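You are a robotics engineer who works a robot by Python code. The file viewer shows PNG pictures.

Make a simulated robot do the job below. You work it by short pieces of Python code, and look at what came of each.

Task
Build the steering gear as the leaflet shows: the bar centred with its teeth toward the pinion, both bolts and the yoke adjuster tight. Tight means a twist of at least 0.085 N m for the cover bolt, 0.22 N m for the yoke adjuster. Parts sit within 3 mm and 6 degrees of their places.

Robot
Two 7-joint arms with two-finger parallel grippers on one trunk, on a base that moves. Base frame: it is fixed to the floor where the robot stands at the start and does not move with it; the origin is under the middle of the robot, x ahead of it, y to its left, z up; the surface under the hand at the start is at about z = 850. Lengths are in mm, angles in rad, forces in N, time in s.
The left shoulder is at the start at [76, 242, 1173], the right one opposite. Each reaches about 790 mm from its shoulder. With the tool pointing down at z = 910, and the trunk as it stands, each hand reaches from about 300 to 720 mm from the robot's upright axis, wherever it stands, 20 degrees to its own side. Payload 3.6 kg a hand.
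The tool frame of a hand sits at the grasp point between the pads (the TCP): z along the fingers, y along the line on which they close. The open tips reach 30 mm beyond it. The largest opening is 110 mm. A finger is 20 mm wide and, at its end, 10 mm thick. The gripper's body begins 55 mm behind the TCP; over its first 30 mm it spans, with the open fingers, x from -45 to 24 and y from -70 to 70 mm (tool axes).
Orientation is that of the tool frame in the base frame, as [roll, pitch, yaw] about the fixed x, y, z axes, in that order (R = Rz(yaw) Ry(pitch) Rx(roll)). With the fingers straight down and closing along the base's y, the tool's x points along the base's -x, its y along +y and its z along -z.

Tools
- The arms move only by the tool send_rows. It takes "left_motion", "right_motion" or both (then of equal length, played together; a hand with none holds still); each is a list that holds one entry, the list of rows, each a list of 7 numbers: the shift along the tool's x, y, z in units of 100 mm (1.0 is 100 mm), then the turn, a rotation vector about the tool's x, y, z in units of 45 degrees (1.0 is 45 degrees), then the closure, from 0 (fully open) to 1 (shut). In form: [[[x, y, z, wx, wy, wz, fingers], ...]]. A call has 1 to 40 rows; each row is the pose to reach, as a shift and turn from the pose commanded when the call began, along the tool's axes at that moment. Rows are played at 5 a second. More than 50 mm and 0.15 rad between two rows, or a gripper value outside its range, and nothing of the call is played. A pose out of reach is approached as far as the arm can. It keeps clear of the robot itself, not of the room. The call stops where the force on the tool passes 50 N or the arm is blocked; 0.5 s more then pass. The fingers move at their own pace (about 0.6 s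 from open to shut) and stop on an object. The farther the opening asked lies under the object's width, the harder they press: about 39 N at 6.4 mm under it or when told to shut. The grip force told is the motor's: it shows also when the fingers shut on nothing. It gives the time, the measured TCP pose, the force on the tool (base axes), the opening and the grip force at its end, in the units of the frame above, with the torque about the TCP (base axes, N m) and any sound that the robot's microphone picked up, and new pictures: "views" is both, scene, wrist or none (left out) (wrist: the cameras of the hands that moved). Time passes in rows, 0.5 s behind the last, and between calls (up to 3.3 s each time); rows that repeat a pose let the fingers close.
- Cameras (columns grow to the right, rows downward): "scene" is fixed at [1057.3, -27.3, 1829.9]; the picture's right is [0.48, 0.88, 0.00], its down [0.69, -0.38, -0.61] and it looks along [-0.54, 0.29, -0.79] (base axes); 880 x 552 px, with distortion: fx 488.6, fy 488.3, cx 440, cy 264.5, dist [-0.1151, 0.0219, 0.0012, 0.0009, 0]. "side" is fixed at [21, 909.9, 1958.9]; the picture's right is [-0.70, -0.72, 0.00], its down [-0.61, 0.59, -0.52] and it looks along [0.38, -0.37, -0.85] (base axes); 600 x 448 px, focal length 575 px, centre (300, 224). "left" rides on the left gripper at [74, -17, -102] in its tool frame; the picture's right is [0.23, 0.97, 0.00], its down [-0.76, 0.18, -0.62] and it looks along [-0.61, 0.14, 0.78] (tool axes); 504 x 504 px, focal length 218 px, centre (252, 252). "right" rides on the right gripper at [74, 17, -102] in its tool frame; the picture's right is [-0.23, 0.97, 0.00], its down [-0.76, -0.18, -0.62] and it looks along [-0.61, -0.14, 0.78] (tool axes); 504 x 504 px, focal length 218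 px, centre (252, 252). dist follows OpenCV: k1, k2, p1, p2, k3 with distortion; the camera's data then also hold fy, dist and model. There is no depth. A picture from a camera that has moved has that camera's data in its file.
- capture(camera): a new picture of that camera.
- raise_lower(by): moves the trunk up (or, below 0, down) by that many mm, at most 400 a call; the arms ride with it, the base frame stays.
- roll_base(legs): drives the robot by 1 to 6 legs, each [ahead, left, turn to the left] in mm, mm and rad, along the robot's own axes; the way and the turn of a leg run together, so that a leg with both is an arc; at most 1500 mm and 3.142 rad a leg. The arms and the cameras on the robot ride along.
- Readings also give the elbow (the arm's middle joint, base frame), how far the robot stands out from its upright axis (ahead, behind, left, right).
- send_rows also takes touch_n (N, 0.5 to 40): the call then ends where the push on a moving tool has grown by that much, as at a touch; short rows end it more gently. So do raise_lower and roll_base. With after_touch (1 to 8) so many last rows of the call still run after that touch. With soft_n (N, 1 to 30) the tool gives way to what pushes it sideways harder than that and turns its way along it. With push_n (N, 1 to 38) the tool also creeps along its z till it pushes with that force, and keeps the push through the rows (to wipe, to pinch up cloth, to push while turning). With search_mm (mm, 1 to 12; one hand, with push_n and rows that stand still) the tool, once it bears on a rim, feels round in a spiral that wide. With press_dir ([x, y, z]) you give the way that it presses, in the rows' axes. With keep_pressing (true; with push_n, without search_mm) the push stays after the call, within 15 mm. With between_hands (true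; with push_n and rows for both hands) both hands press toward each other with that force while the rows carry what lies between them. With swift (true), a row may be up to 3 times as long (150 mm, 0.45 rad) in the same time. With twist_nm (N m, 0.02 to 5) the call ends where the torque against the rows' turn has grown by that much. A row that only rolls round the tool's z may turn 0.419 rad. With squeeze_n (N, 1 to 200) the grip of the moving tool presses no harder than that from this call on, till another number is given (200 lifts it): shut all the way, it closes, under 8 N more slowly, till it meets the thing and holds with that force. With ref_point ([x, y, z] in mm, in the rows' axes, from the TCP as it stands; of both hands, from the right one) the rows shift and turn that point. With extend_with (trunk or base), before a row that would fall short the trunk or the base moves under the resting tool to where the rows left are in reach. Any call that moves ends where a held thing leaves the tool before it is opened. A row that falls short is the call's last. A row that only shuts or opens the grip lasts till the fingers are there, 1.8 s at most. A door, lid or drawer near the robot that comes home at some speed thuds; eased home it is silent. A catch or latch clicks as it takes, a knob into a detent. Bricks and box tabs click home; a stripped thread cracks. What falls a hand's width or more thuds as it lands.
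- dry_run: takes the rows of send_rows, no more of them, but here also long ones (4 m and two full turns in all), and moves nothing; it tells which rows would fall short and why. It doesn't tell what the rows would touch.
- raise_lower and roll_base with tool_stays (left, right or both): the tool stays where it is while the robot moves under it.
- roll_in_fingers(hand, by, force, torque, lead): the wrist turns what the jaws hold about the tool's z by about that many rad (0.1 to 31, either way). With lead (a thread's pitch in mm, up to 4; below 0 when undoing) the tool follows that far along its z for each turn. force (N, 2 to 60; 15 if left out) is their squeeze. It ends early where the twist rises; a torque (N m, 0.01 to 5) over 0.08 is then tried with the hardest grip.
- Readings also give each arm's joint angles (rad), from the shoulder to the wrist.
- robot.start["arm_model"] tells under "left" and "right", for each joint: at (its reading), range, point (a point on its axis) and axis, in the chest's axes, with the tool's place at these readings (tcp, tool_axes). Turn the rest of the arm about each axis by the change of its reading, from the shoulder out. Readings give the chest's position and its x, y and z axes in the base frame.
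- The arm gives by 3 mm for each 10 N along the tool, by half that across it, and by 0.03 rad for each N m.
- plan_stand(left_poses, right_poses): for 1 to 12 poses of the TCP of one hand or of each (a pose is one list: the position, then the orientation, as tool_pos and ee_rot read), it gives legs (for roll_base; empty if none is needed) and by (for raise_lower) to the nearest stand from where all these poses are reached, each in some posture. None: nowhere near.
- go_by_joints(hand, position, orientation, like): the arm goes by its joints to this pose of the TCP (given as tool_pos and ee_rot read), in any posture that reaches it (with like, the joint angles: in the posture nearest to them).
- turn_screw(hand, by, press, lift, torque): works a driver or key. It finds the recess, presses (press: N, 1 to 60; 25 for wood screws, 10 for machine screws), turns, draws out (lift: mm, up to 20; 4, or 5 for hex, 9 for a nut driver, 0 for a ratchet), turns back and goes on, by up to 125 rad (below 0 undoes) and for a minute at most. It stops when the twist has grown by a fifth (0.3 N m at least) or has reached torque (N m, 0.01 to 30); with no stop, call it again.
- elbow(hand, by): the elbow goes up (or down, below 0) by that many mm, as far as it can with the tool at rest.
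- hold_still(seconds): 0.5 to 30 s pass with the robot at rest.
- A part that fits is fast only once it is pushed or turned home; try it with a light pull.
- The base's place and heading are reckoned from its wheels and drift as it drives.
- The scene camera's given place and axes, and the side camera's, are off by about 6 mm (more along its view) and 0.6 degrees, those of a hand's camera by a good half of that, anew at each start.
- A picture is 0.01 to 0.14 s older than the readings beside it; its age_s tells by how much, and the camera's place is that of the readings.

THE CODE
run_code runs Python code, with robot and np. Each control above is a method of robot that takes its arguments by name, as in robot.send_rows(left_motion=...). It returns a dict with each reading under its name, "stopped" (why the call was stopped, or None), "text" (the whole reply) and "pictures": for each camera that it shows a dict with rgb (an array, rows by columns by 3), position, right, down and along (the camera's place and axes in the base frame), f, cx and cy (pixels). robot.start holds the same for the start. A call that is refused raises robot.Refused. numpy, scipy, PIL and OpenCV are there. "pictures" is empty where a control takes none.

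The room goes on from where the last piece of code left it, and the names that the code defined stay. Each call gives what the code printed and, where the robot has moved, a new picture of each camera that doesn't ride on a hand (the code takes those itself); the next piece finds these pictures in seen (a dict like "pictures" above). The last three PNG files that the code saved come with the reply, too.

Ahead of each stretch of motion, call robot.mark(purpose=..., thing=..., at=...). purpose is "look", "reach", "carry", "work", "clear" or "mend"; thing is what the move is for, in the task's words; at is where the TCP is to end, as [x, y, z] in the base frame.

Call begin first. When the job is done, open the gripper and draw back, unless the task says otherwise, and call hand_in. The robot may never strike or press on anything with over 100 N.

Request:
begin()

```text
The code runs in /workdir/runs/start0.
time_s: 0.0
left_tool_pos: [332.2, 395.7, 1171.9]
left_ee_rot: [-3.141, 0.002, -3.14]
left_force: [-0.5, 0.7, 0.3]
left_torque: [-0.04, 0.0, -0.02]
left_width: 110.1
left_finger_force: 0.0
left_joint angles: [0.405, 2.288, -0.031, 2.087, 2.838, -1.74, 0.902]
left_elbow: [52.8, 480.2, 1378.1]
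right_tool_pos: [342.7, 62.0, 1155.0]
right_ee_rot: [3.141, -0.001, -3.141]
right_force: [0.1, -0.5, 0.0]
right_torque: [0.02, -0.04, 0.01]
right_width: 109.9
right_finger_force: 0.3
right_joint angles: [2.203, 0.04, -1.473, 1.705, -1.733, 1.972, -2.089]
right_elbow: [351.6, -226.4, 1317.8]
trunk travel left (down, up): [-289.0, 474.0]
robot x, y, heading: [-3.5, 4.7, -0.002]
stands out: [425.0, 271.0, 554.0, 300.0]
chest position: [57.0, 0.1, 1175.7]
chest axes: [[0.9875, 0.0, -0.1575], [0.0, 1.0, -0.0002], [0.1575, 0.0002, 0.9875]]
at 0 s; pictures: scene, side
```

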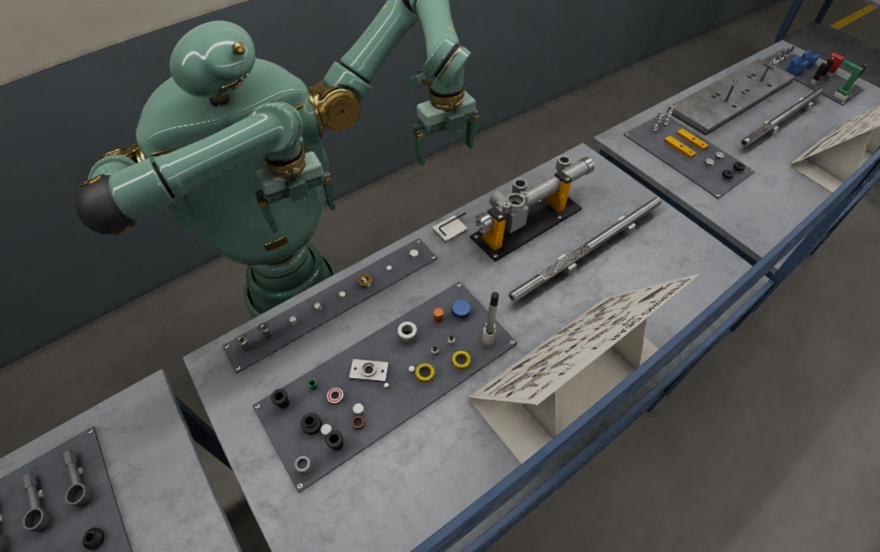

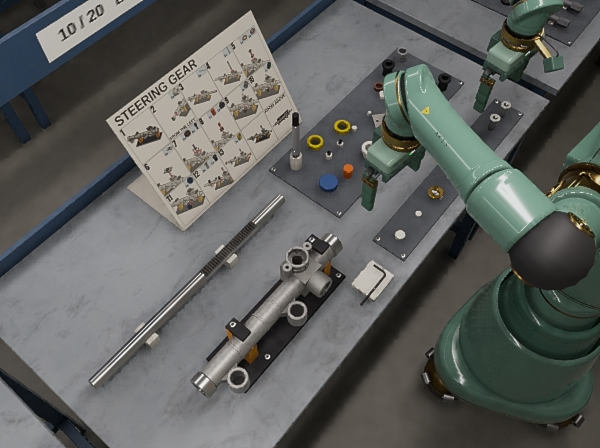

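```python
from PIL import Image
import cv2
print(robot.start.keys())
print(robot.start['arm_model'])
P={}
for c in ['scene','side','left','right']:
    r=robot.capture(camera=c)
    P[c]=r['pictures'][c]
    print(c,{k:v for k,v in P[c].items() if k!='rgb'})
def sv(name,img,s=1,box=None):
    im=Image.fromarray(img) if isinstance(img,np.ndarray) else img
    if box: im=im.crop(box)
    if s!=1: im=im.resize((int(im.width*s),int(im.height*s)),Image.LANCZOS)
    im.save(name)
sv('l.png',P['left']['rgb'],2); sv('r.png',P['right']['rgb'],2); sv('leaf.png',P['side']['rgb'],5,(95,0,310,240))
```

```text
dict_keys(['stopped', 'text', 'time_s', 'left_tool_pos', 'left_ee_rot', 'left_force', 'left_torque', 'left_width', 'left_finger_force', 'left_joint angles', 'left_elbow', 'right_tool_pos', 'right_ee_rot', 'right_force', 'right_torque', 'right_width', 'right_finger_force', 'right_joint angles', 'right_elbow', 'trunk travel left (down, up)', 'robot x, y, heading', 'stands out', 'chest position', 'chest axes', 'pictures', 'arm_model'])
{'left': {'at': [0.40544, 2.28743, -0.03159, 2.08811, 2.83738, -1.74044, 0.90234], 'range': [[-1.15192, 2.96706], [-0.40143, 2.56563], [-2.56563, 2.56563], [0.03491, 2.51327], [-2.86234, 2.86234], [-2.86234, 2.86234], [-3.00197, 3.00197]], 'point': [[19.5, 173.4, 0.2], [19.4, 241.5, 0.3], [-4.8, 312.0, 56.8], [-34.4, 477.3, 199.5], [58.5, 464.0, 222.5], [241.5, 394.5, 227.5], [250.3, 394.5, 173.2]], 'axis': [[0.0, -1.0, -0.0002], [0.9187, -0.0001, 0.3949], [0.2594, -0.7539, -0.6036], [0.2686, 0.6567, -0.7047], [-0.9346, 0.3548, -0.0255], [-0.7498, -0.5376, 0.3856], [-0.1592, -0.0002, 0.9872]], 'slides': [False, False, False, False, False, False, False], 'tcp': [271.8, 394.5, 39.9], 'tool_axes': [[-0.9872, -0.0012, -0.1592], [-0.0013, 1.0, 0.0], [0.1592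, 0.0002, -0.9872]]}, 'right': {'at': [2.20208, 0.03997, -1.47236, 1.70466, -1.73259, 1.97309, -2.08986], 'range': [[-1.15192, 2.96706], [-0.40143, 2.56563], [-2.56563, 2.56563], [0.03491, 2.51327], [-2.86234, 2.86234], [-2.86234, 2.86234], [-3.00197, 3.00197]], 'point': [[19.5, -173.9, 0.2], [19.5, -242.0, 0.2], [94.9, -245.7, 55.4], [270.3, -225.4, 187.2], [281.2, -131.4, 206.8], [255.1, 62.6, 211.4], [263.7, 62.7, 157.1]], 'axis': [[0.0, -1.0, -0.0002], [0.5905, 0.0002, -0.807], [0.8064, -0.04, 0.59], [-0.5908, -0.0983, 0.8008], [-0.1334, 0.9908, 0.0233], [-0.6643, 0.4297, -0.6116], [0.1566, 0.0005, -0.9877]], 'slides': [False, False, False, False, False, False, False], 'tcp': [284.8, 62.7, 23.7], 'tool_axes': [[-0.9877, -0.0001, -0.1566], [-0.0002, 1.0, 0.0005], [0.1566, 0.0005, -0.9877]]}}
scene {'position': array([1057.3,  -27.3, 1829.9]), 'right': array([0.4789, 0.8779, 0.    ]), 'down': array([ 0.694 , -0.3786, -0.6124]), 'along': array([-0.5376,  0.2933, -0.7906]), 'f': 488.6, 'cx': 440.0, 'cy': 264.5, 'fy': 488.3, 'dist': array([-0.1151,  0.0219,  0.0012,  0.0009,  0.    ]), 'model': 'radial', 'age_s': 0.055}
side {'position': array([  21. ,  909.9, 1958.9]), 'right': array([-0.696, -0.718,  0.   ]), 'down': array([-0.6113,  0.5926, -0.5246]), 'along': array([ 0.3767, -0.3651, -0.8514]), 'f': 574.7, 'cx': 300.0, 'cy': 224.0, 'age_s': 0.066}
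left {'position': array([ 257.4,  377.3, 1273.9]), 'right': array([-2.272e-01,  9.739e-01,  4.000e-04]), 'down': array([0.7606, 0.1772, 0.6245]), 'along': array([ 0.6081,  0.1422, -0.781 ]), 'f': 217.9, 'cx': 252.0, 'cy': 252.0, 'age_s': 0.045}
right {'position': array([ 268.4,   81.3, 1254.8]), 'right': array([ 2.268e-01,  9.740e-01, -6.000e-04]), 'down': array([ 0.7628, -0.1772,  0.6218]), 'along': array([ 0.6055, -0.1414, -0.7831]), 'f': 217.9, 'cx': 252.0, 'cy': 252.0, 'age_s': 0.024}
at 0 s; pictures: l.png, r.png, leaf.png
```

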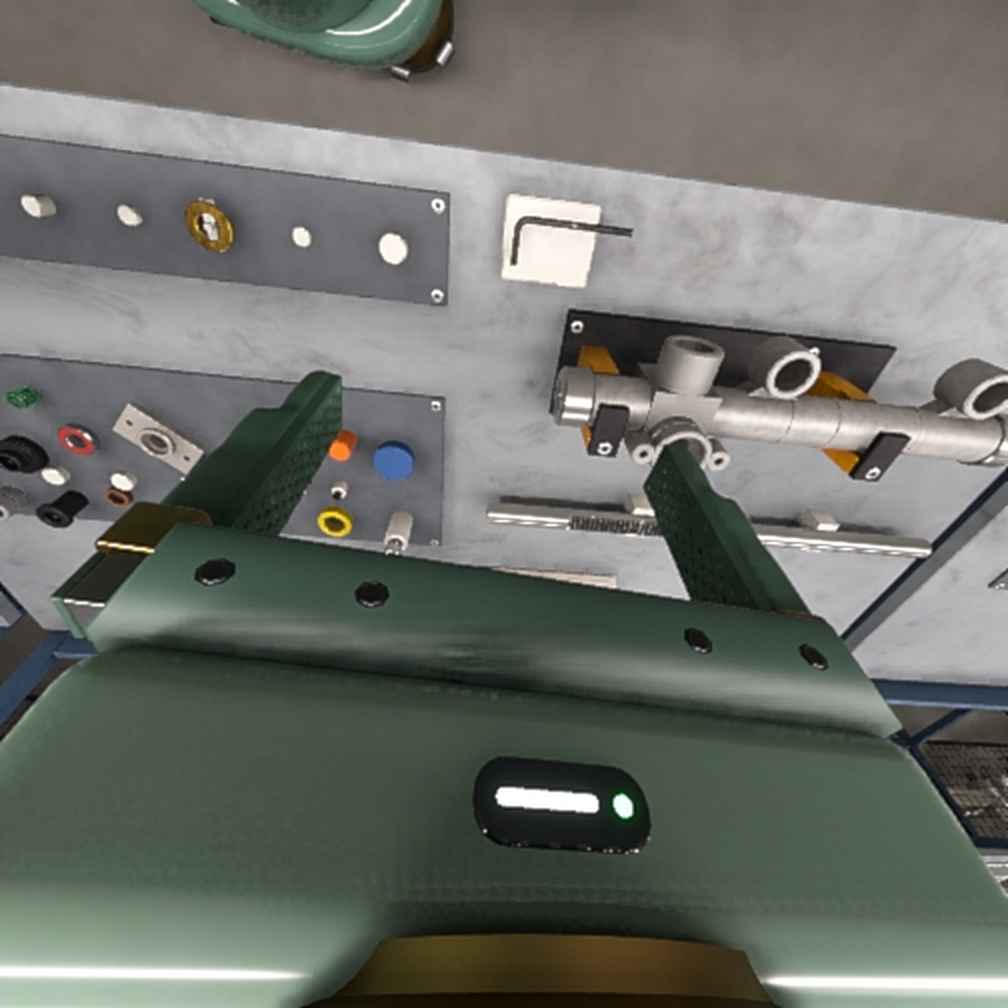

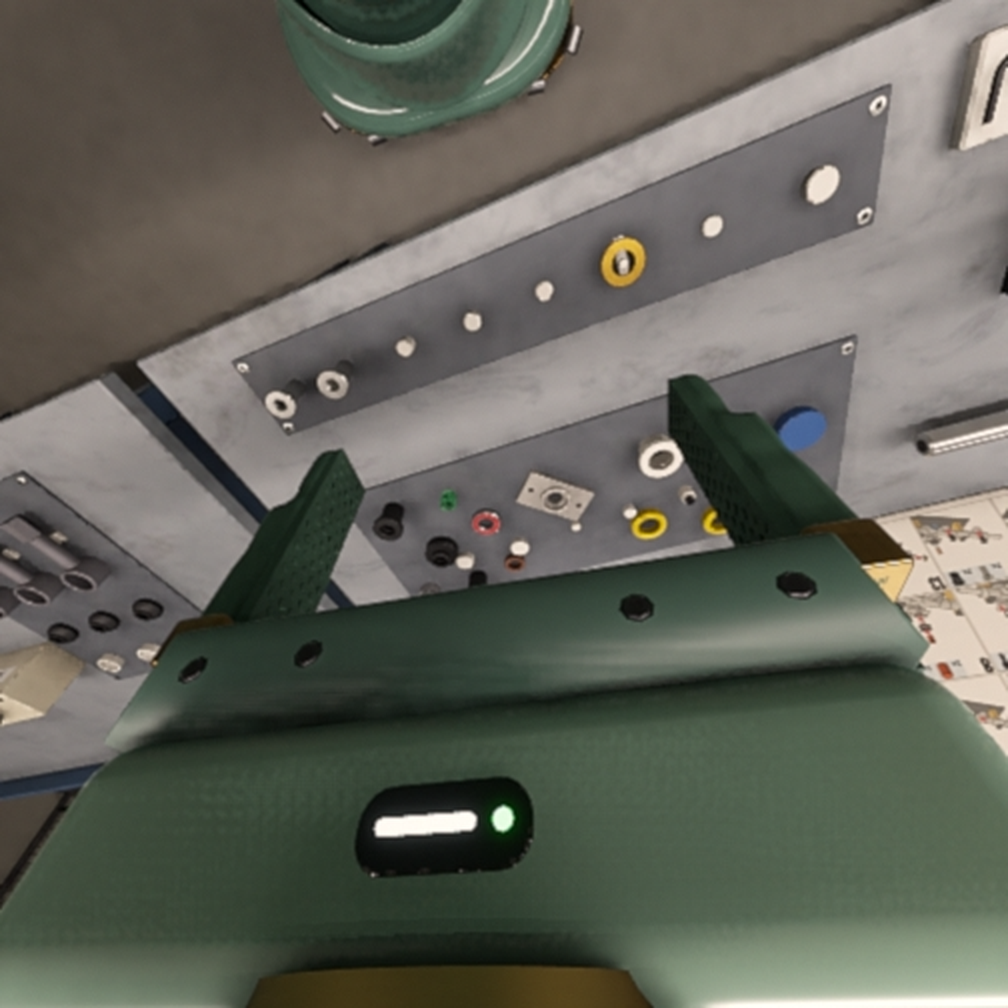

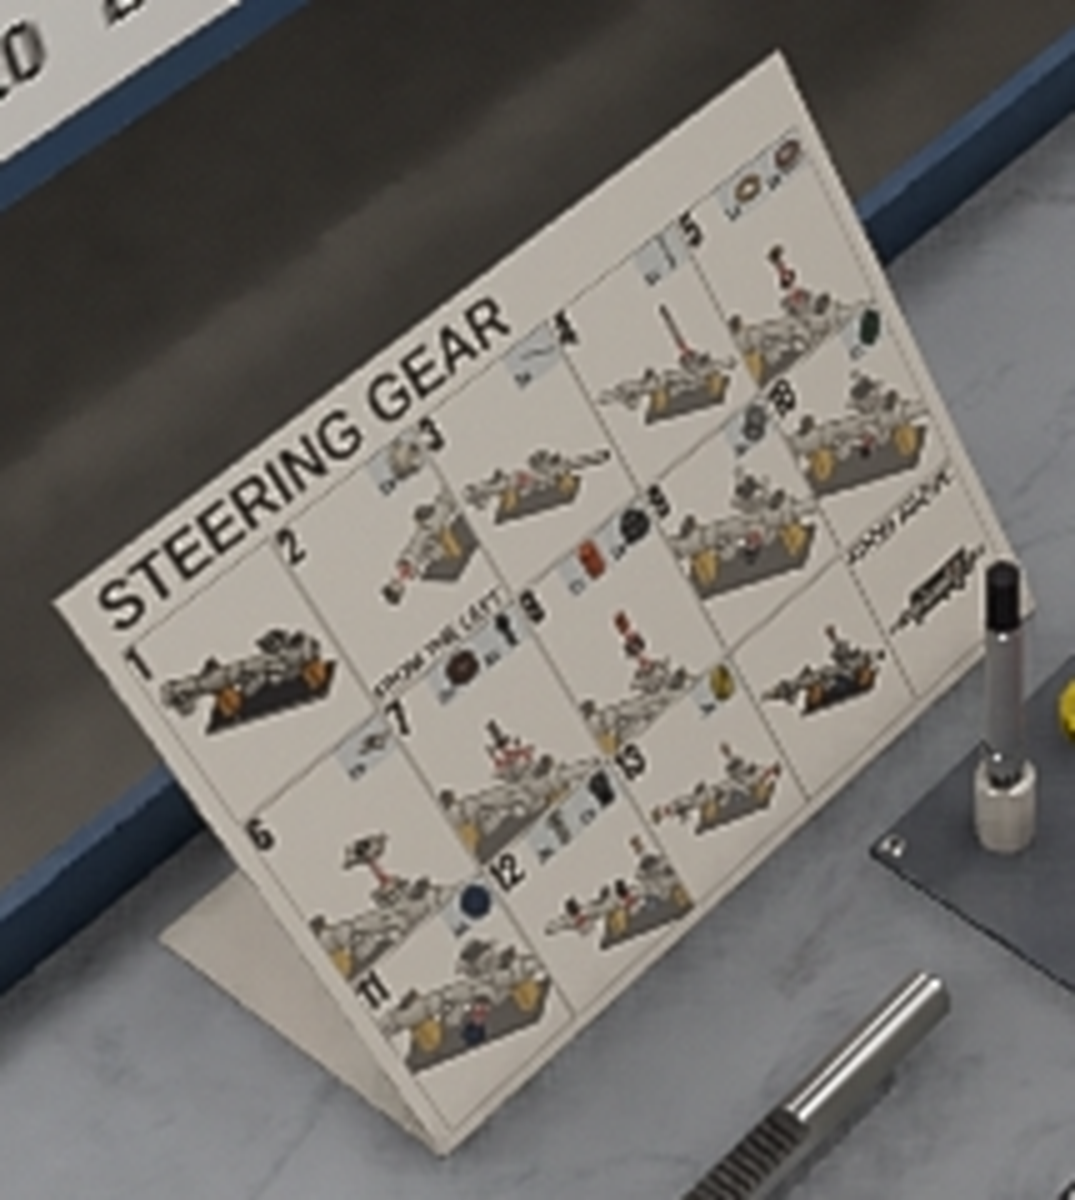

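```python
from scipy.spatial.transform import Rotation as Rot
np.set_printoptions(precision=2,suppress=True,linewidth=150)
def ray(p,u,v):
    if 'dist' in p:
        K=np.array([[p['f'],0,p['cx']],[0,p['fy'],p['cy']],[0,0,1.]])
        x,y=cv2.undistortPointsIter(np.array([[[u,v]]],float),K,np.array(p['dist']),None,None,(3,50,1e-10))[0,0]
    else: x=(u-p['cx'])/p['f']; y=(v-p['cy'])/p['f']
    d=np.array(p['right'])*x+np.array(p['down'])*y+np.array(p['along'])
    return np.array(p['position'],float),d/np.linalg.norm(d)
def onz(p,u,v,z):
    o,d=ray(p,u,v); return o+d*(z-o[2])/d[2]
def onplane(p,u,v,pt,n):
    o,d=ray(p,u,v); n=np.array(n,float); return o+d*np.dot(np.array(pt)-o,n)/np.dot(d,n)
def tri(*obs):
    A=np.zeros((3,3));b=np.zeros(3);rs=[]
    for p,u,v in obs:
        o,d=ray(p,u,v);M=np.eye(3)-np.outer(d,d);A+=M;b+=M@o;rs.append((o,M))
    X=np.linalg.solve(A,b)
    return X,np.array([np.linalg.norm(M@(X-o)) for o,M in rs])
def proj(p,X):
    X=np.atleast_2d(np.array(X,float))-p['position']
    z=X@p['along'];x=X@p['right']/z;y=X@p['down']/z
    if 'dist' in p:
        k1,k2,p1,p2,k3=p['dist'];r2=x*x+y*y;k=1+k1*r2+k2*r2**2+k3*r2**3
        x,y=x*k+2*p1*x*y+p2*(r2+2*x*x),y*k+p1*(r2+2*y*y)+2*p2*x*y
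    return np.stack([p['f']*x+p['cx'],p.get('fy',p['f'])*y+p['cy']],1).squeeze()
from PIL import ImageDraw
def zoom(name,p,box,s=4,grid=20,pts=None):
    img=p['rgb'] if isinstance(p,dict) else p
    im=Image.fromarray(img).crop(box); im=im.resize((int(im.width*s),int(im.height*s)),Image.BICUBIC)
    d=ImageDraw.Draw(im)
    if grid:
        for u in range((box[0]//grid+1)*grid,box[2],grid):
            x=(u-box[0]+.5)*s; d.line([x,0,x,8],fill=(255,255,0)); d.text((x+2,8),str(u),fill=(255,255,0))
            for v in range((box[1]//grid+1)*grid,box[3],grid):
                y=(v-box[1]+.5)*s; d.ellipse([x-1,y-1,x+1,y+1],fill=(0,255,255))
        for v in range((box[1]//grid+1)*grid,box[3],grid):
            y=(v-box[1]+.5)*s; d.line([0,y,8,y],fill=(255,255,0)); d.text((10,y-5),str(v),fill=(255,255,0))
    if pts is not None:
        for u,v in np.atleast_2d(pts):
            x=(u-box[0]+.5)*s;y=(v-box[1]+.5)*s; d.ellipse([x-1.5,y-1.5,x+1.5,y+1.5],fill=(255,0,0))
    if name: im.save(name)
    return im
def avg(c,n=8):
    ps=[robot.capture(camera=c)['pictures'][c] for i in range(n)]
    p=dict(ps[0]); p['rgb']=np.mean([q['rgb'].astype(float) for q in ps],0).round().astype(np.uint8); return p
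P0={c:avg(c,4) for c in ['scene','side','left','right']}
zoom('a.png',P0['scene'],(210,220,530,500),4)
zoom('b.png',P0['scene'],(420,130,720,430),4)
zoom('c.png',P0['side'],(70,180,410,420),4)
```

```text
at 0 s; pictures: a.png, b.png, c.png
```

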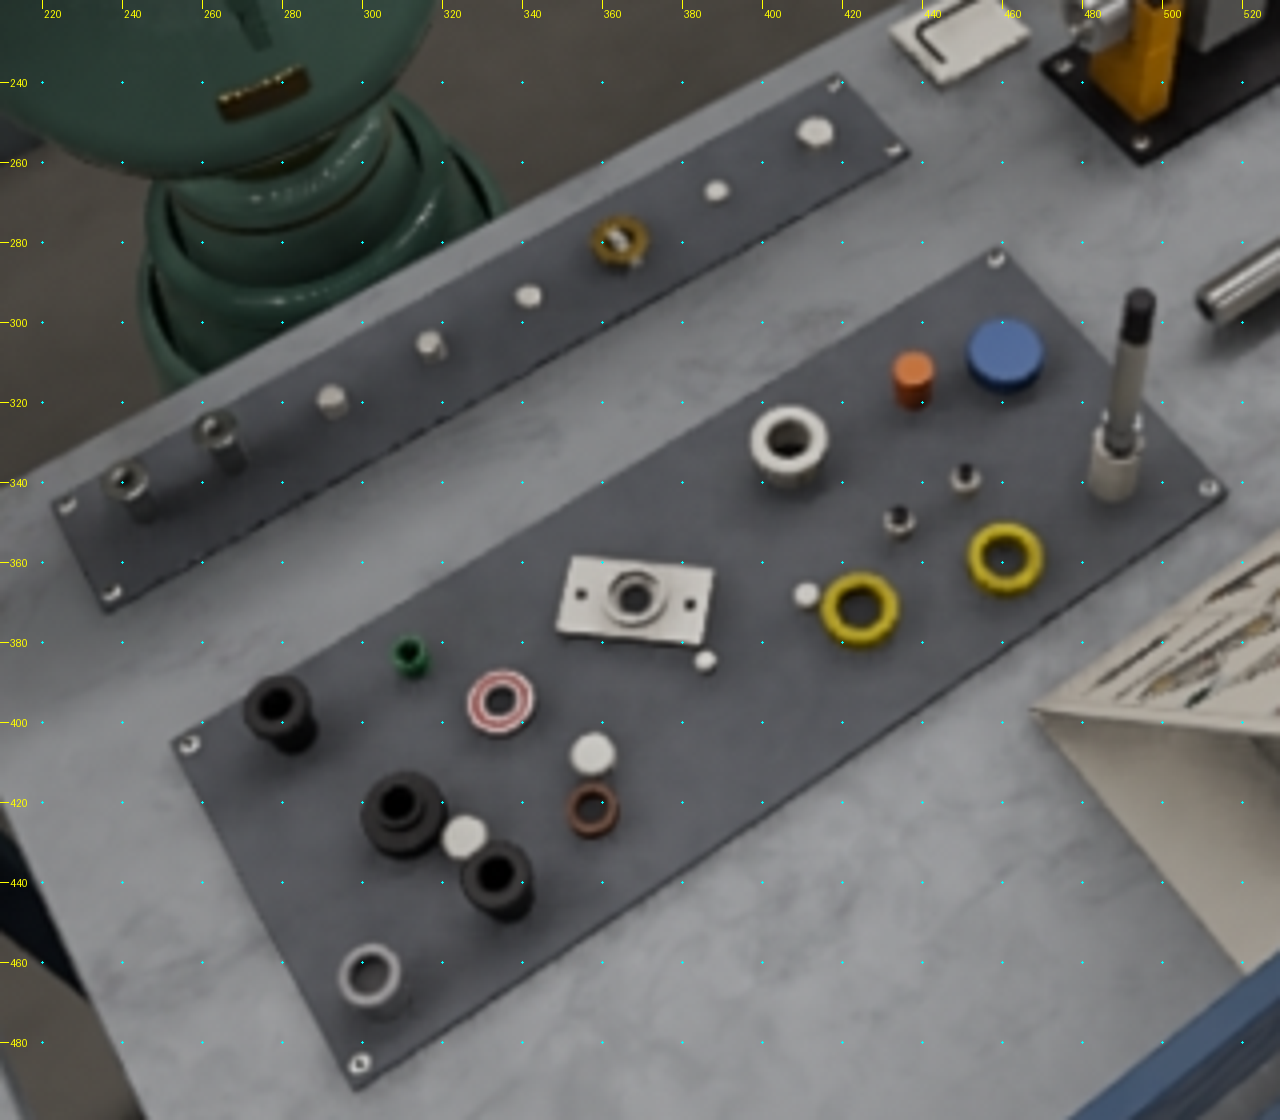

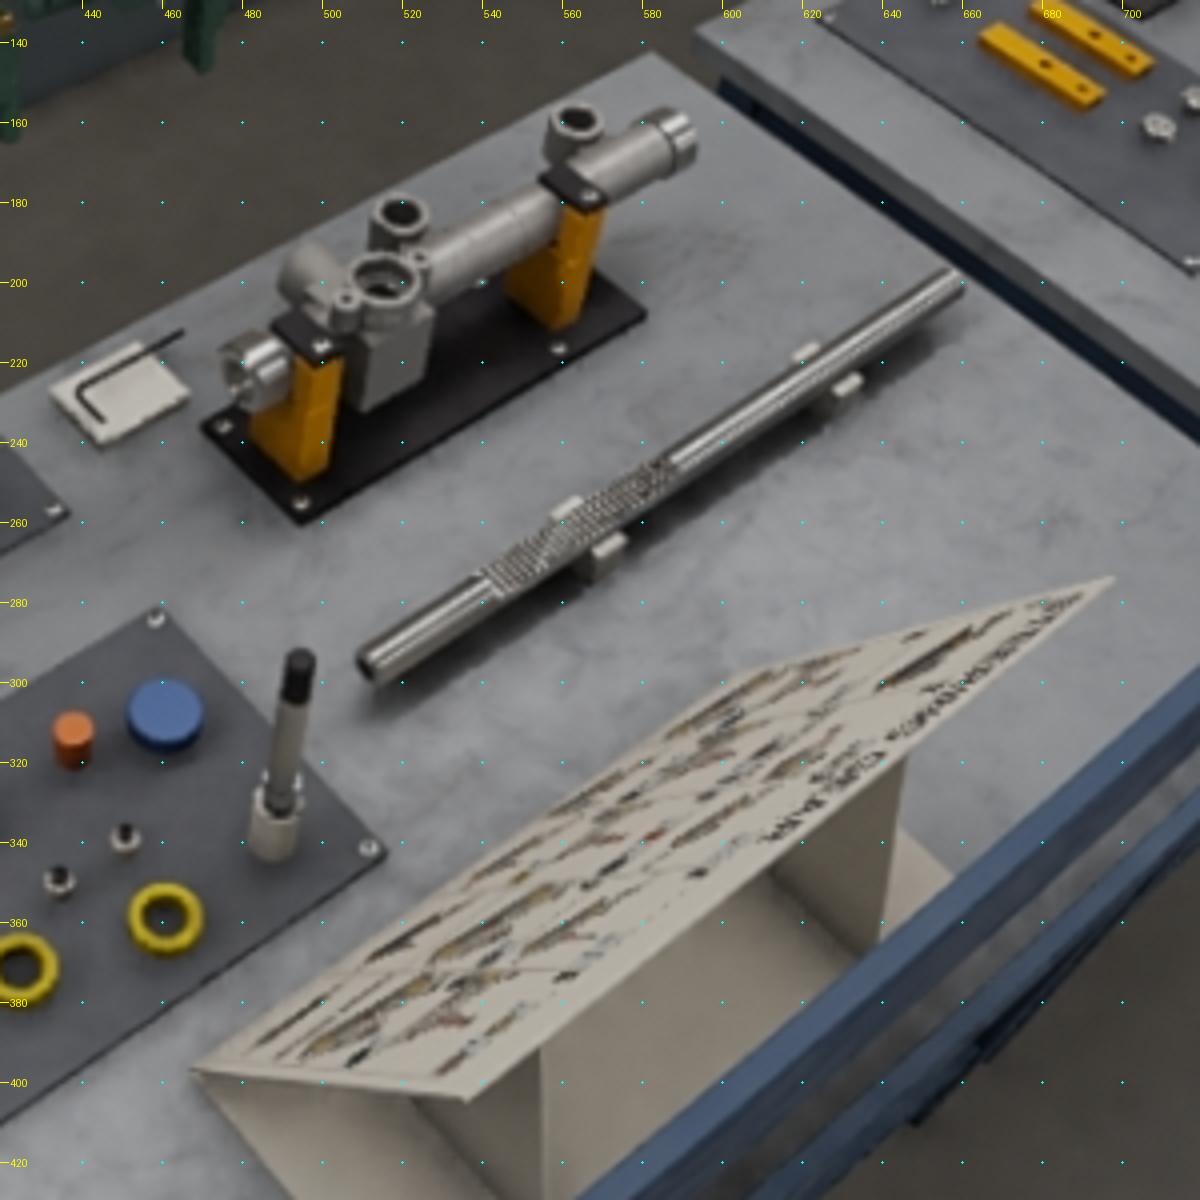

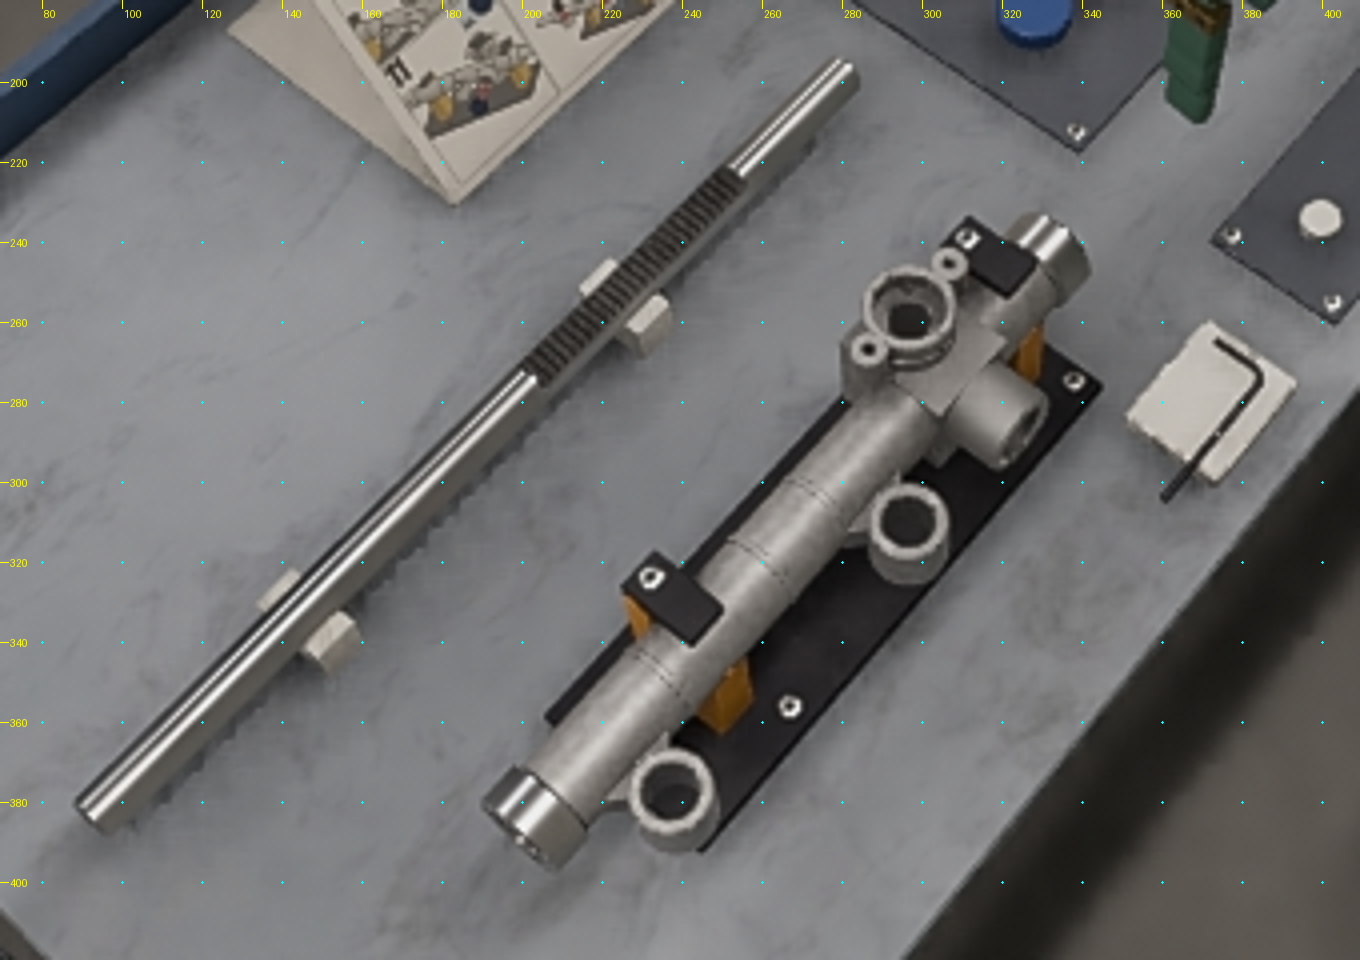

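```python
S,D=P0['scene'],P0['side']
for n,a,b in [('leaf TL',(698,273.5),(105.5,120)),('leaf TR',(536.5,404),(250,9.5)),('leaf BR',(467.5,397),(301.5,121)),
 ('bar R',(511,296),(281,197)),('bar L',(659,199),(92,383)),('pin bore',(515,198.5),(296.5,255.5)),('ear1',(519.5,182),(297,309)),('ear2',(563.5,159),(237,377)),
 ('bolt h R',(505.5,204),(306.5,245)),('bolt h L',(524,194),(286.5,266.5)),('clampR',(499.5,215.5),(311,238.5)),('clampL',(566.5,178),(232,323.5)),
 ('tray scr',(458,284),(338.5,212)),('tray2 scr',(433,257),(377.5,238)),('tray2 scr b',(418,240.5),(402.5,255)),('base scr',(475,236),(338,274.5)),('pinion top',(494,294),(295.5,115))]:
    print(n,*tri((S,*a),(D,*b)))
zoom('a.png',P0['side'],(260,30,540,260),4.5)
zoom('b.png',P0['left'],(230,80,504,300),4.5)
zoom('c.png',P0['right'],(100,30,504,310),3.2)
```

```text
leaf TL [ 823.72  653.84 1117.12] [1.63 1.63]
leaf TR [ 878.32  236.88 1115.36] [1.48 1.48]
leaf BR [729.68 217.54 850.84] [0.11 0.11]
bar R [576.67 427.32 882.92] [2.82 2.82]
bar L [510.11 970.41 892.24] [3.34 3.34]
pin bore [399.47 545.36 991.67] [5.07 5.07]
ear1 [329.32 611.82 960.16] [5.1 5.1]
ear2 [309.13 775.29 959.17] [6.7 6.7]
bolt h R [403.26 515.05 990.45] [4.92 4.92]
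bolt h L [395.96 574.88 990.47] [5.18 5.18]
clampR [414.96 491.54 972.9 ] [4.42 4.42]
clampL [386.08 720.27 974.21] [5.71 5.71]
tray scr [469.94 347.24 853.2 ] [3.45 3.45]
tray2 scr [363.21 333.72 850.36] [2.57 2.57]
tray2 scr b [295.78 325.78 850.29] [3.4 3.4]
base scr [358.73 463.7  856.13] [4.12 4.12]
pinion top [ 632.73  327.75 1033.59] [1.91 1.91]
at 0 s; pictures: a.png, b.png, c.png
```

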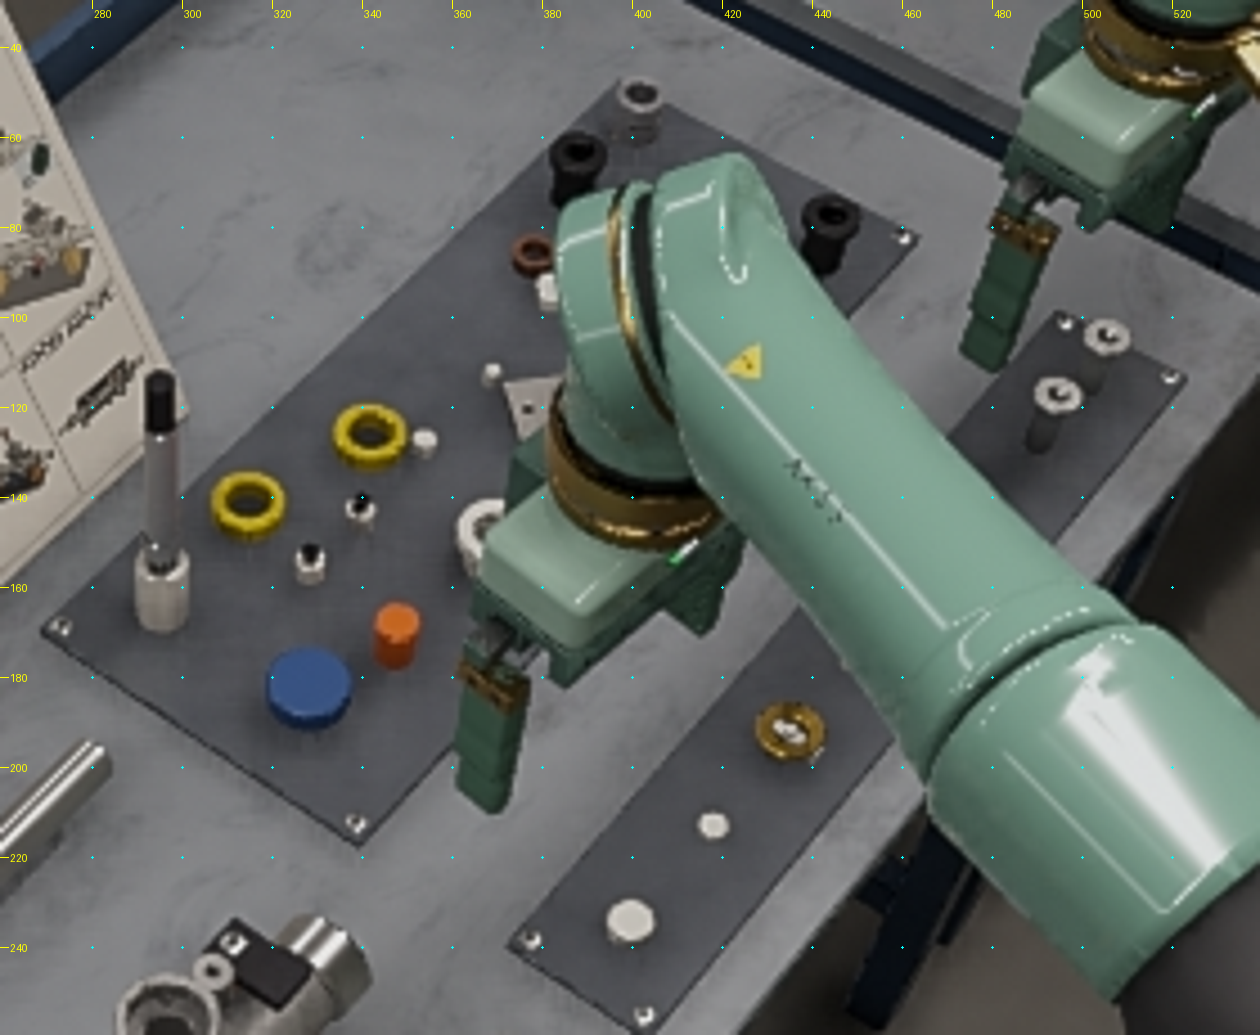

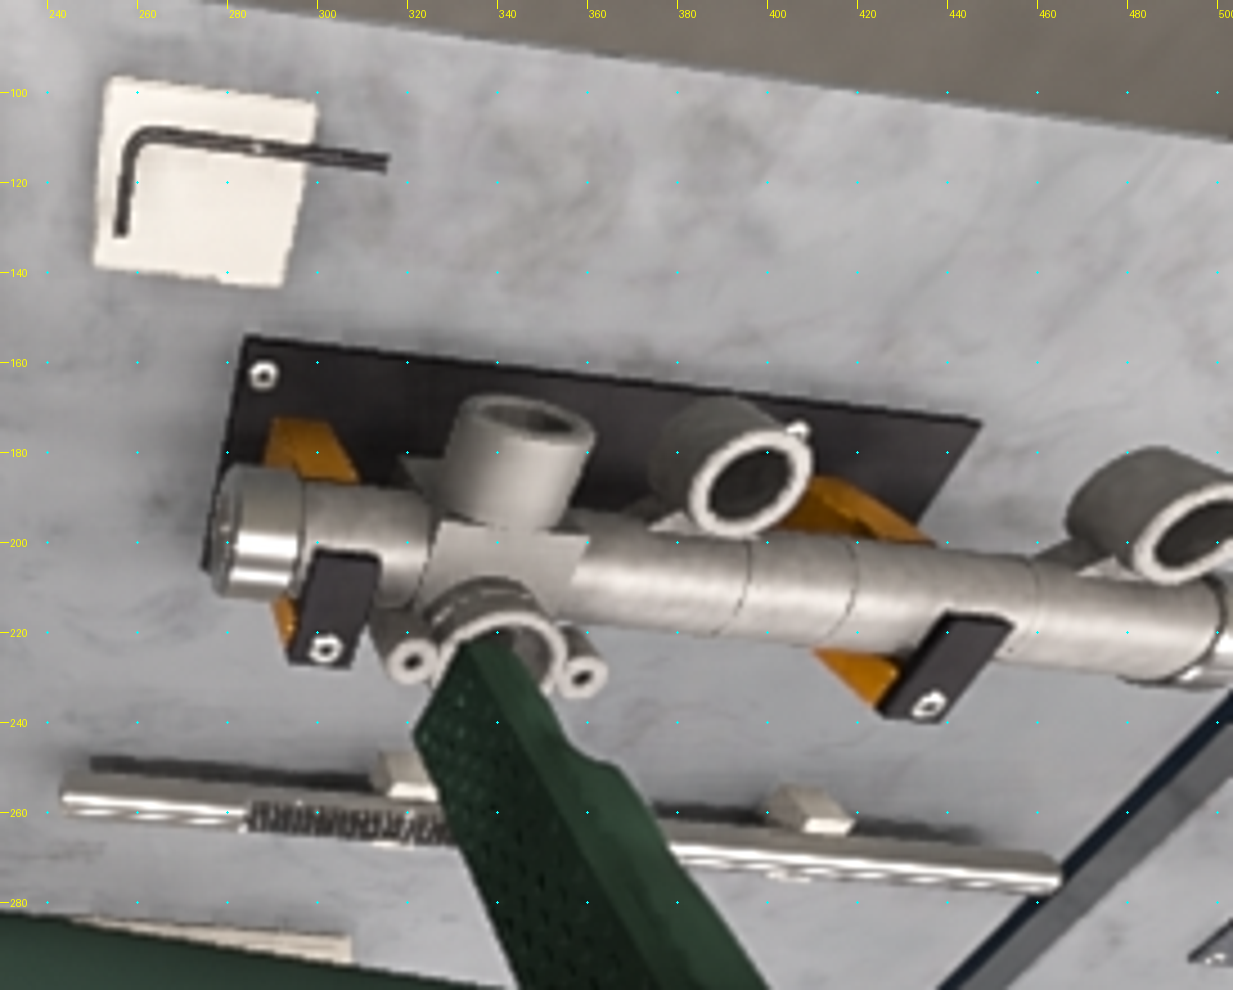

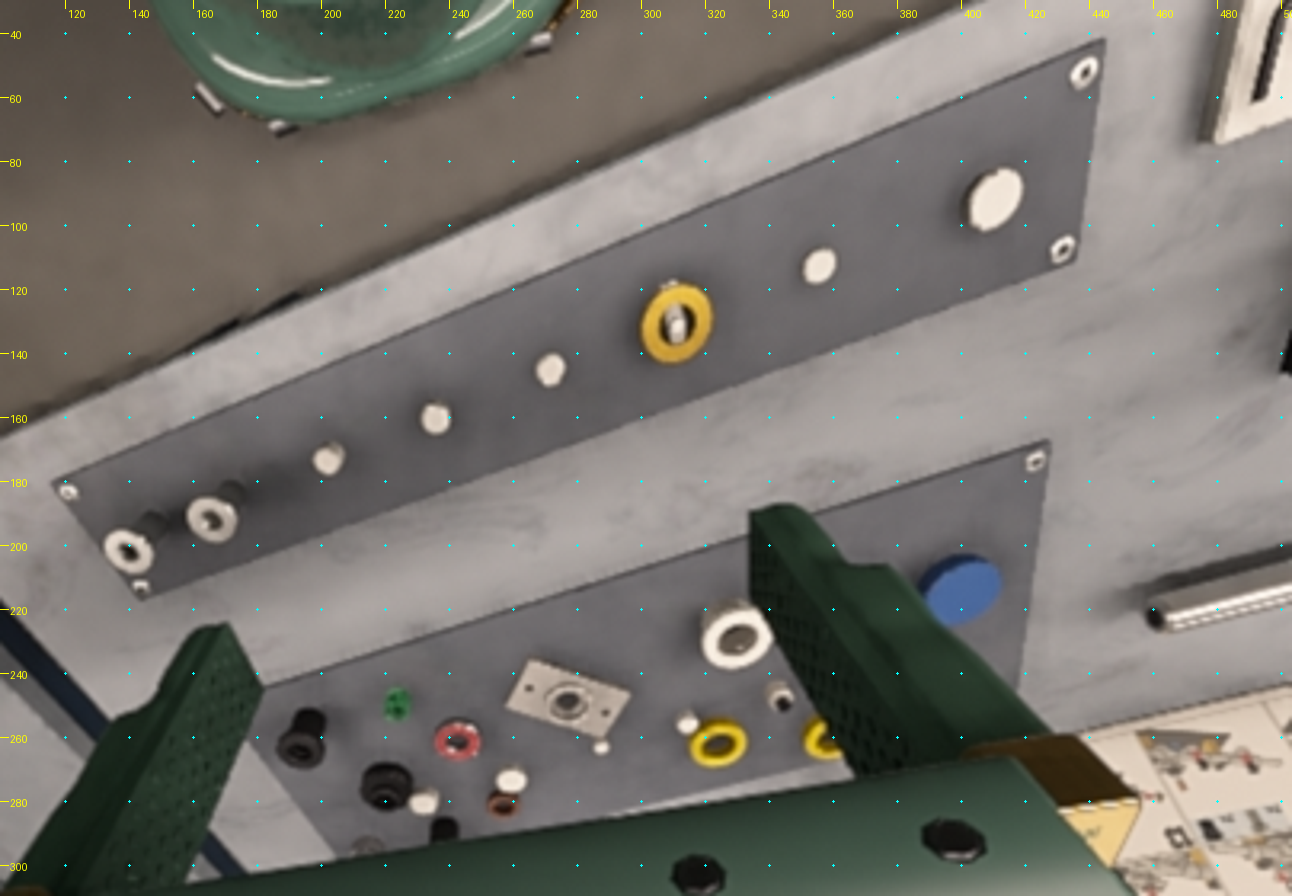

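```python
lib = r'''
from scipy.spatial.transform import Rotation as Rot, Slerp
def unit(v): v=np.array(v,float); return v/np.linalg.norm(v)
def rd():
    return robot.capture(camera='side')
def pose(h,r=None):
    r=r or rd(); return np.array(r[h+'_tool_pos'],float),Rot.from_euler('xyz',r[h+'_ee_rot']).as_matrix()
def Rzx(z,x):
    z=unit(z); x=np.array(x,float); x=unit(x-z*np.dot(x,z)); return np.stack([x,np.cross(z,x),z],1)
def rotv(axis,deg): return Rot.from_rotvec(unit(axis)*np.radians(deg)).as_matrix()
def eul(R): return Rot.from_matrix(R).as_euler('xyz')
def ang(A,B): return np.linalg.norm(Rot.from_matrix(A.T@B).as_rotvec())
def cl(w): return float(np.clip(1-w/110.,0,1))
def path(start,wps,v=35.,w=0.13,blend=30.,ease=True,hold=0,n=None):
    """start,wps: (p,R,g). returns list of (p,R,g) at 5 Hz; rounded corners, eased ends"""
    K=[start]
    for q in wps:
        p,R,g=(list(q)+[None,None])[:3]
        K.append((K[-1][0] if p is None else np.array(p,float),K[-1][1] if R is None else R,K[-1][2] if g is None else g))
    vs=v if hasattr(v,'__len__') else [v]*len(wps)
    T=[0.]
    for a,b,vv in zip(K[:-1],K[1:],vs): T.append(T[-1]+max(np.linalg.norm(b[0]-a[0])/vv,ang(a[1],b[1])/w,abs(b[2]-a[2])/0.35,1e-3))
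    T=np.array(T); sl=Slerp(T,Rot.from_matrix(np.array([k[1] for k in K]))); Pp=np.array([k[0] for k in K]); G=[k[2] for k in K]
    def lin(t): return np.array([np.interp(t,T,Pp[:,i]) for i in range(3)])
    def pos(t):
        for i in range(1,len(K)-1):
            La=np.linalg.norm(Pp[i]-Pp[i-1]);Lb=np.linalg.norm(Pp[i+1]-Pp[i])
            if La<1e-6 or Lb<1e-6: continue
            d=min(blend,La*.45,Lb*.45); ta=T[i]-(T[i]-T[i-1])*d/La; tb=T[i]+(T[i+1]-T[i])*d/Lb
            if d>0 and ta<t<tb:
                s=.5*(t-ta)/(T[i]-ta) if t<T[i] else .5+.5*(t-T[i])/(tb-T[i])
                return (1-s)**2*lin(ta)+2*s*(1-s)*Pp[i]+s*s*lin(tb)
        return lin(t)
    tot=T[-1]; ta=min(2.,tot) if ease else 0.
    N=n or max(1,int(np.ceil(tot+ta))); out=[]
    for i in range(1,N+1):
        t=i/N*(tot+ta)
        if ta>0: s=t*t/(2*ta) if t<ta else (t-ta/2 if t<tot else tot-(tot+ta-t)**2/(2*ta))
        else: s=t
        s=min(max(s,0),tot); out.append((pos(s),sl(s).as_matrix(),float(np.interp(s,T,G))))
    return out+[out[-1]]*hold
def torows(start,tr):
    p0,R0=start[0],start[1]; rows=[]; last=np.zeros(3)
    for p,R,g in tr:
        rv=Rot.from_matrix(R0.T@R).as_rotvec(); a=np.linalg.norm(rv)
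        if a>1:
            alt=rv*(1-2*np.pi/a)
            if np.linalg.norm(alt-last)<np.linalg.norm(rv-last): rv=alt
        last=rv
        rows.append([float(x) for x in list(R0.T@(p-p0)/100)+list(rv/(np.pi/4))+[min(1,max(0,g))]])
    return rows
def rep(r,hs=('left','right')):
    print('t',r.get('time_s'),'stopped:',r.get('stopped'))
    for h in hs:
        if h+'_tool_pos' in r: print(' ',h,np.array(r[h+'_tool_pos']),'rot',r[h+'_ee_rot'],'F',r[h+'_force'],'T',r[h+'_torque'],'w',r[h+'_width'],'gf',r[h+'_finger_force'],'q',r[h+'_joint angles'])
    std=('time_s','left_','right_','trunk','robot x','stands','chest','at ')
    for l in r['text'].split('\n'):
        if l.strip() and (not l.startswith(std) or 'mean' in l): print('   |',l)
def sync(h,r=None):
    p,R=pose(h,r); CMD[h]=(p,R,CMD[h][2])
def play(trs,quiet=False,**kw):
    n=max(len(t) for t in trs.values()); trs={h:t+[t[-1]]*(n-len(t)) for h,t in trs.items()}
    for i in range(0,n,40):
        a={h+'_motion':[torows(CMD[h],t[i:i+40])] for h,t in trs.items()}
        r=robot.send_rows(**a,**kw)
        for h,t in trs.items():
            CMD[h]=t[i:i+40][-1]
            p,R=pose(h,r)
            if r['stopped'] or any(k in kw for k in('push_n','soft_n','search_mm','after_touch')) or np.linalg.norm(p-CMD[h][0])>6 or ang(R,CMD[h][1])>0.05: sync(h,r)
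        if r['stopped']: break
    if not quiet: rep(r,list(trs))
    LAST[0]=r
    return r
def go(h,wps,v=35.,w=0.13,blend=30.,ease=True,hold=0,n=None,**kw):
    return play({h:path(CMD[h],wps,v,w,blend,ease,hold,n)},**kw)
def dry(h,wps,start=None,v=45,w=0.145,**kw):
    tr=path(CMD[h],wps,v,w,ease=False)
    if len(tr)>40: tr=path(CMD[h],wps,v,w,ease=False,n=40)
    r=robot.dry_run(**{h+'_motion':[torows(CMD[h],tr)]},**kw); print(len(tr),'rows:',r['text']); return r
def mark(purpose,thing,at): robot.mark(purpose=purpose,thing=thing,at=[float(x) for x in at])
'''
open('lib.py','w').write(lib); exec(lib)
LAST=[None]
CMD={h:(*pose(h),0.) for h in('left','right')}
TL=np.array([823.7,653.8,1117.1]);TR=np.array([878.3,236.9,1115.4]);BR=np.array([729.7,217.5,850.8]);BL=BR+TL-TR
lu=unit(BR-BL); lv=unit(TR-BR); ln=np.cross(lu,lv); print(lu,lv,ln)
def leafpose(u,v,d,h='left'):
    R=Rzx(-ln,-lv); c=BL+lu*u+lv*v+ln*d
    return c-R@np.array([74,-17 if h=='left' else 17,-102]),R
p,R=leafpose(210,120,190); print(p,eul(R))
dry('left',[(p,R,0)])
```

```text
Traceback (most recent call last):
  File "code4", line 85, in <module>
    CMD={h:(*pose(h),0.) for h in('left','right')}
             ~~~~^^^
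KeyError: 'left_tool_pos'
at 0 s; pictures: none, as the robot has not moved
```

```python
r=robot.capture(camera='side'); print(r.keys(), r['text'])
LAST=[robot.start]
def rd(): return LAST[0]
CMD={h:(*pose(h),0.) for h in('left','right')}
TL=np.array([823.7,653.8,1117.1]);TR=np.array([878.3,236.9,1115.4]);BR=np.array([729.7,217.5,850.8]);BL=BR+TL-TR
lu=unit(BR-BL); lv=unit(TR-BR); ln=np.cross(lu,lv); print(lu,lv,ln)
def leafpose(u,v,d,h='left'):
    R=Rzx(-ln,-lv); c=BL+lu*u+lv*v+ln*d
    return c-R@np.array([74,-17 if h=='left' else 17,-102]),R
p,R=leafpose(210,120,190); print(p,eul(R))
dry('left',[(p,R,0)])
```

```text
dict_keys(['stopped', 'text', 'taken', 'pictures']) taken
[ 0.13 -0.99 -0.  ] [0.49 0.06 0.87] [-0.86 -0.11  0.49]
[ 719.04  445.29 1063.84] [ 3.14  1.06 -3.01]
9 rows: every row is in reach
at 0 s; pictures: scene, side
```

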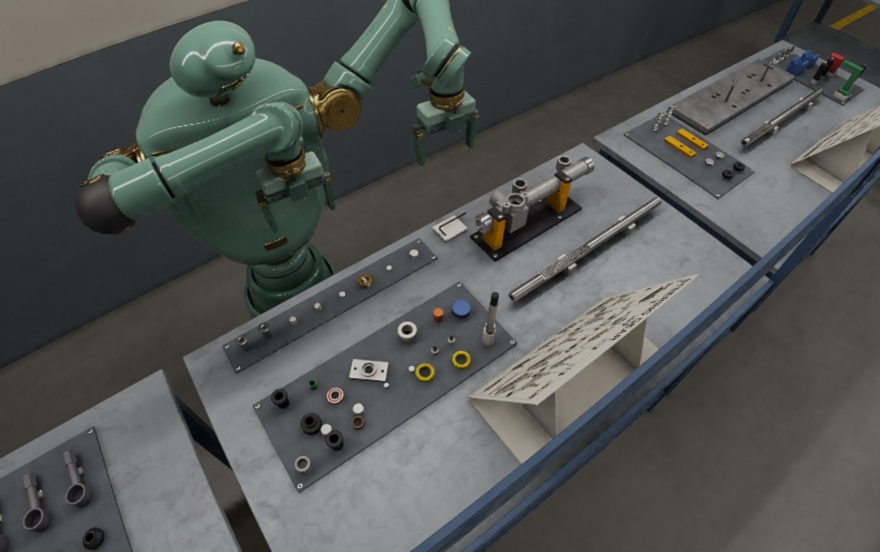

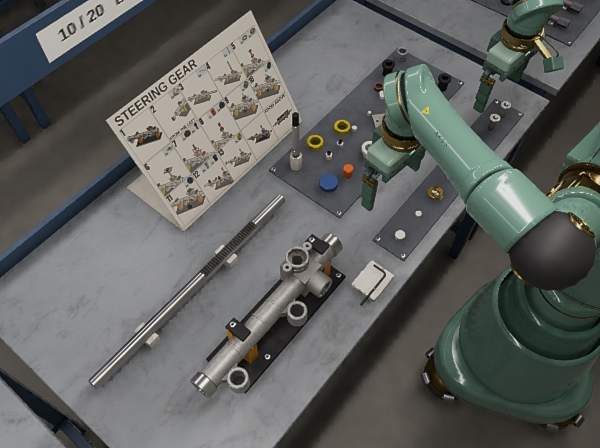

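```python
CAMT={}
for h in('left','right'):
    p,R=pose(h,robot.start); c=P0[h]
    CAMT[h]=(R.T@(c['position']-p),R.T@np.stack([c['right'],c['down'],c['along']],1)); print(CAMT[h])
def camat(h,p,R):
    t,M=CAMT[h]; M=R@M
    return dict(position=p+R@t,right=M[:,0],down=M[:,1],along=M[:,2],f=217.9,cx=252.,cy=252.)
def rect(p,O,U,V,w,hh,s=2.,interp=cv2.INTER_CUBIC):
    uu,vv=np.meshgrid(np.arange(int(w*s))/s,np.arange(int(hh*s))/s)
    X=O+uu[...,None]*U+vv[...,None]*V; q=proj(p,X.reshape(-1,3)).reshape(*uu.shape,2).astype(np.float32)
    return cv2.remap(p['rgb'],q[...,0],q[...,1],interp)
sv('a.png',rect(P0['side'],TL,lu,-lv,420,304,3))
ims=[]
for (u,v,d) in[(210,120,190),(210,170,190),(210,60,190),(210,150,240)]:
    c=camat('left',*leafpose(u,v,d)); im=Image.fromarray(P0['left']['rgb']); dr=ImageDraw.Draw(im)
    for a in np.linspace(10,410,6): dr.line([tuple(proj(c,BL+lu*a+lv*b)) for b in(10,265)],fill=(255,0,0))
    for b in np.linspace(10,265,4): dr.line([tuple(proj(c,BL+lu*a+lv*b)) for a in(10,410)],fill=(255,0,0))
    ims.append(np.array(im))
sv('b.png',np.vstack([np.hstack(ims[:2]),np.hstack(ims[2:])]))
```

```text
(array([  74.63,  -18.34, -102.14]), array([[ 0.23, -0.76, -0.61],
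       [ 0.97,  0.18,  0.14],
       [-0.  , -0.62,  0.78]]))
(array([ 74.39,  19.4 , -99.71]), array([[-0.23, -0.76, -0.61],
       [ 0.97, -0.18, -0.14],
       [ 0.  , -0.62,  0.78]]))
at 0 s; pictures: a.png, b.png
```

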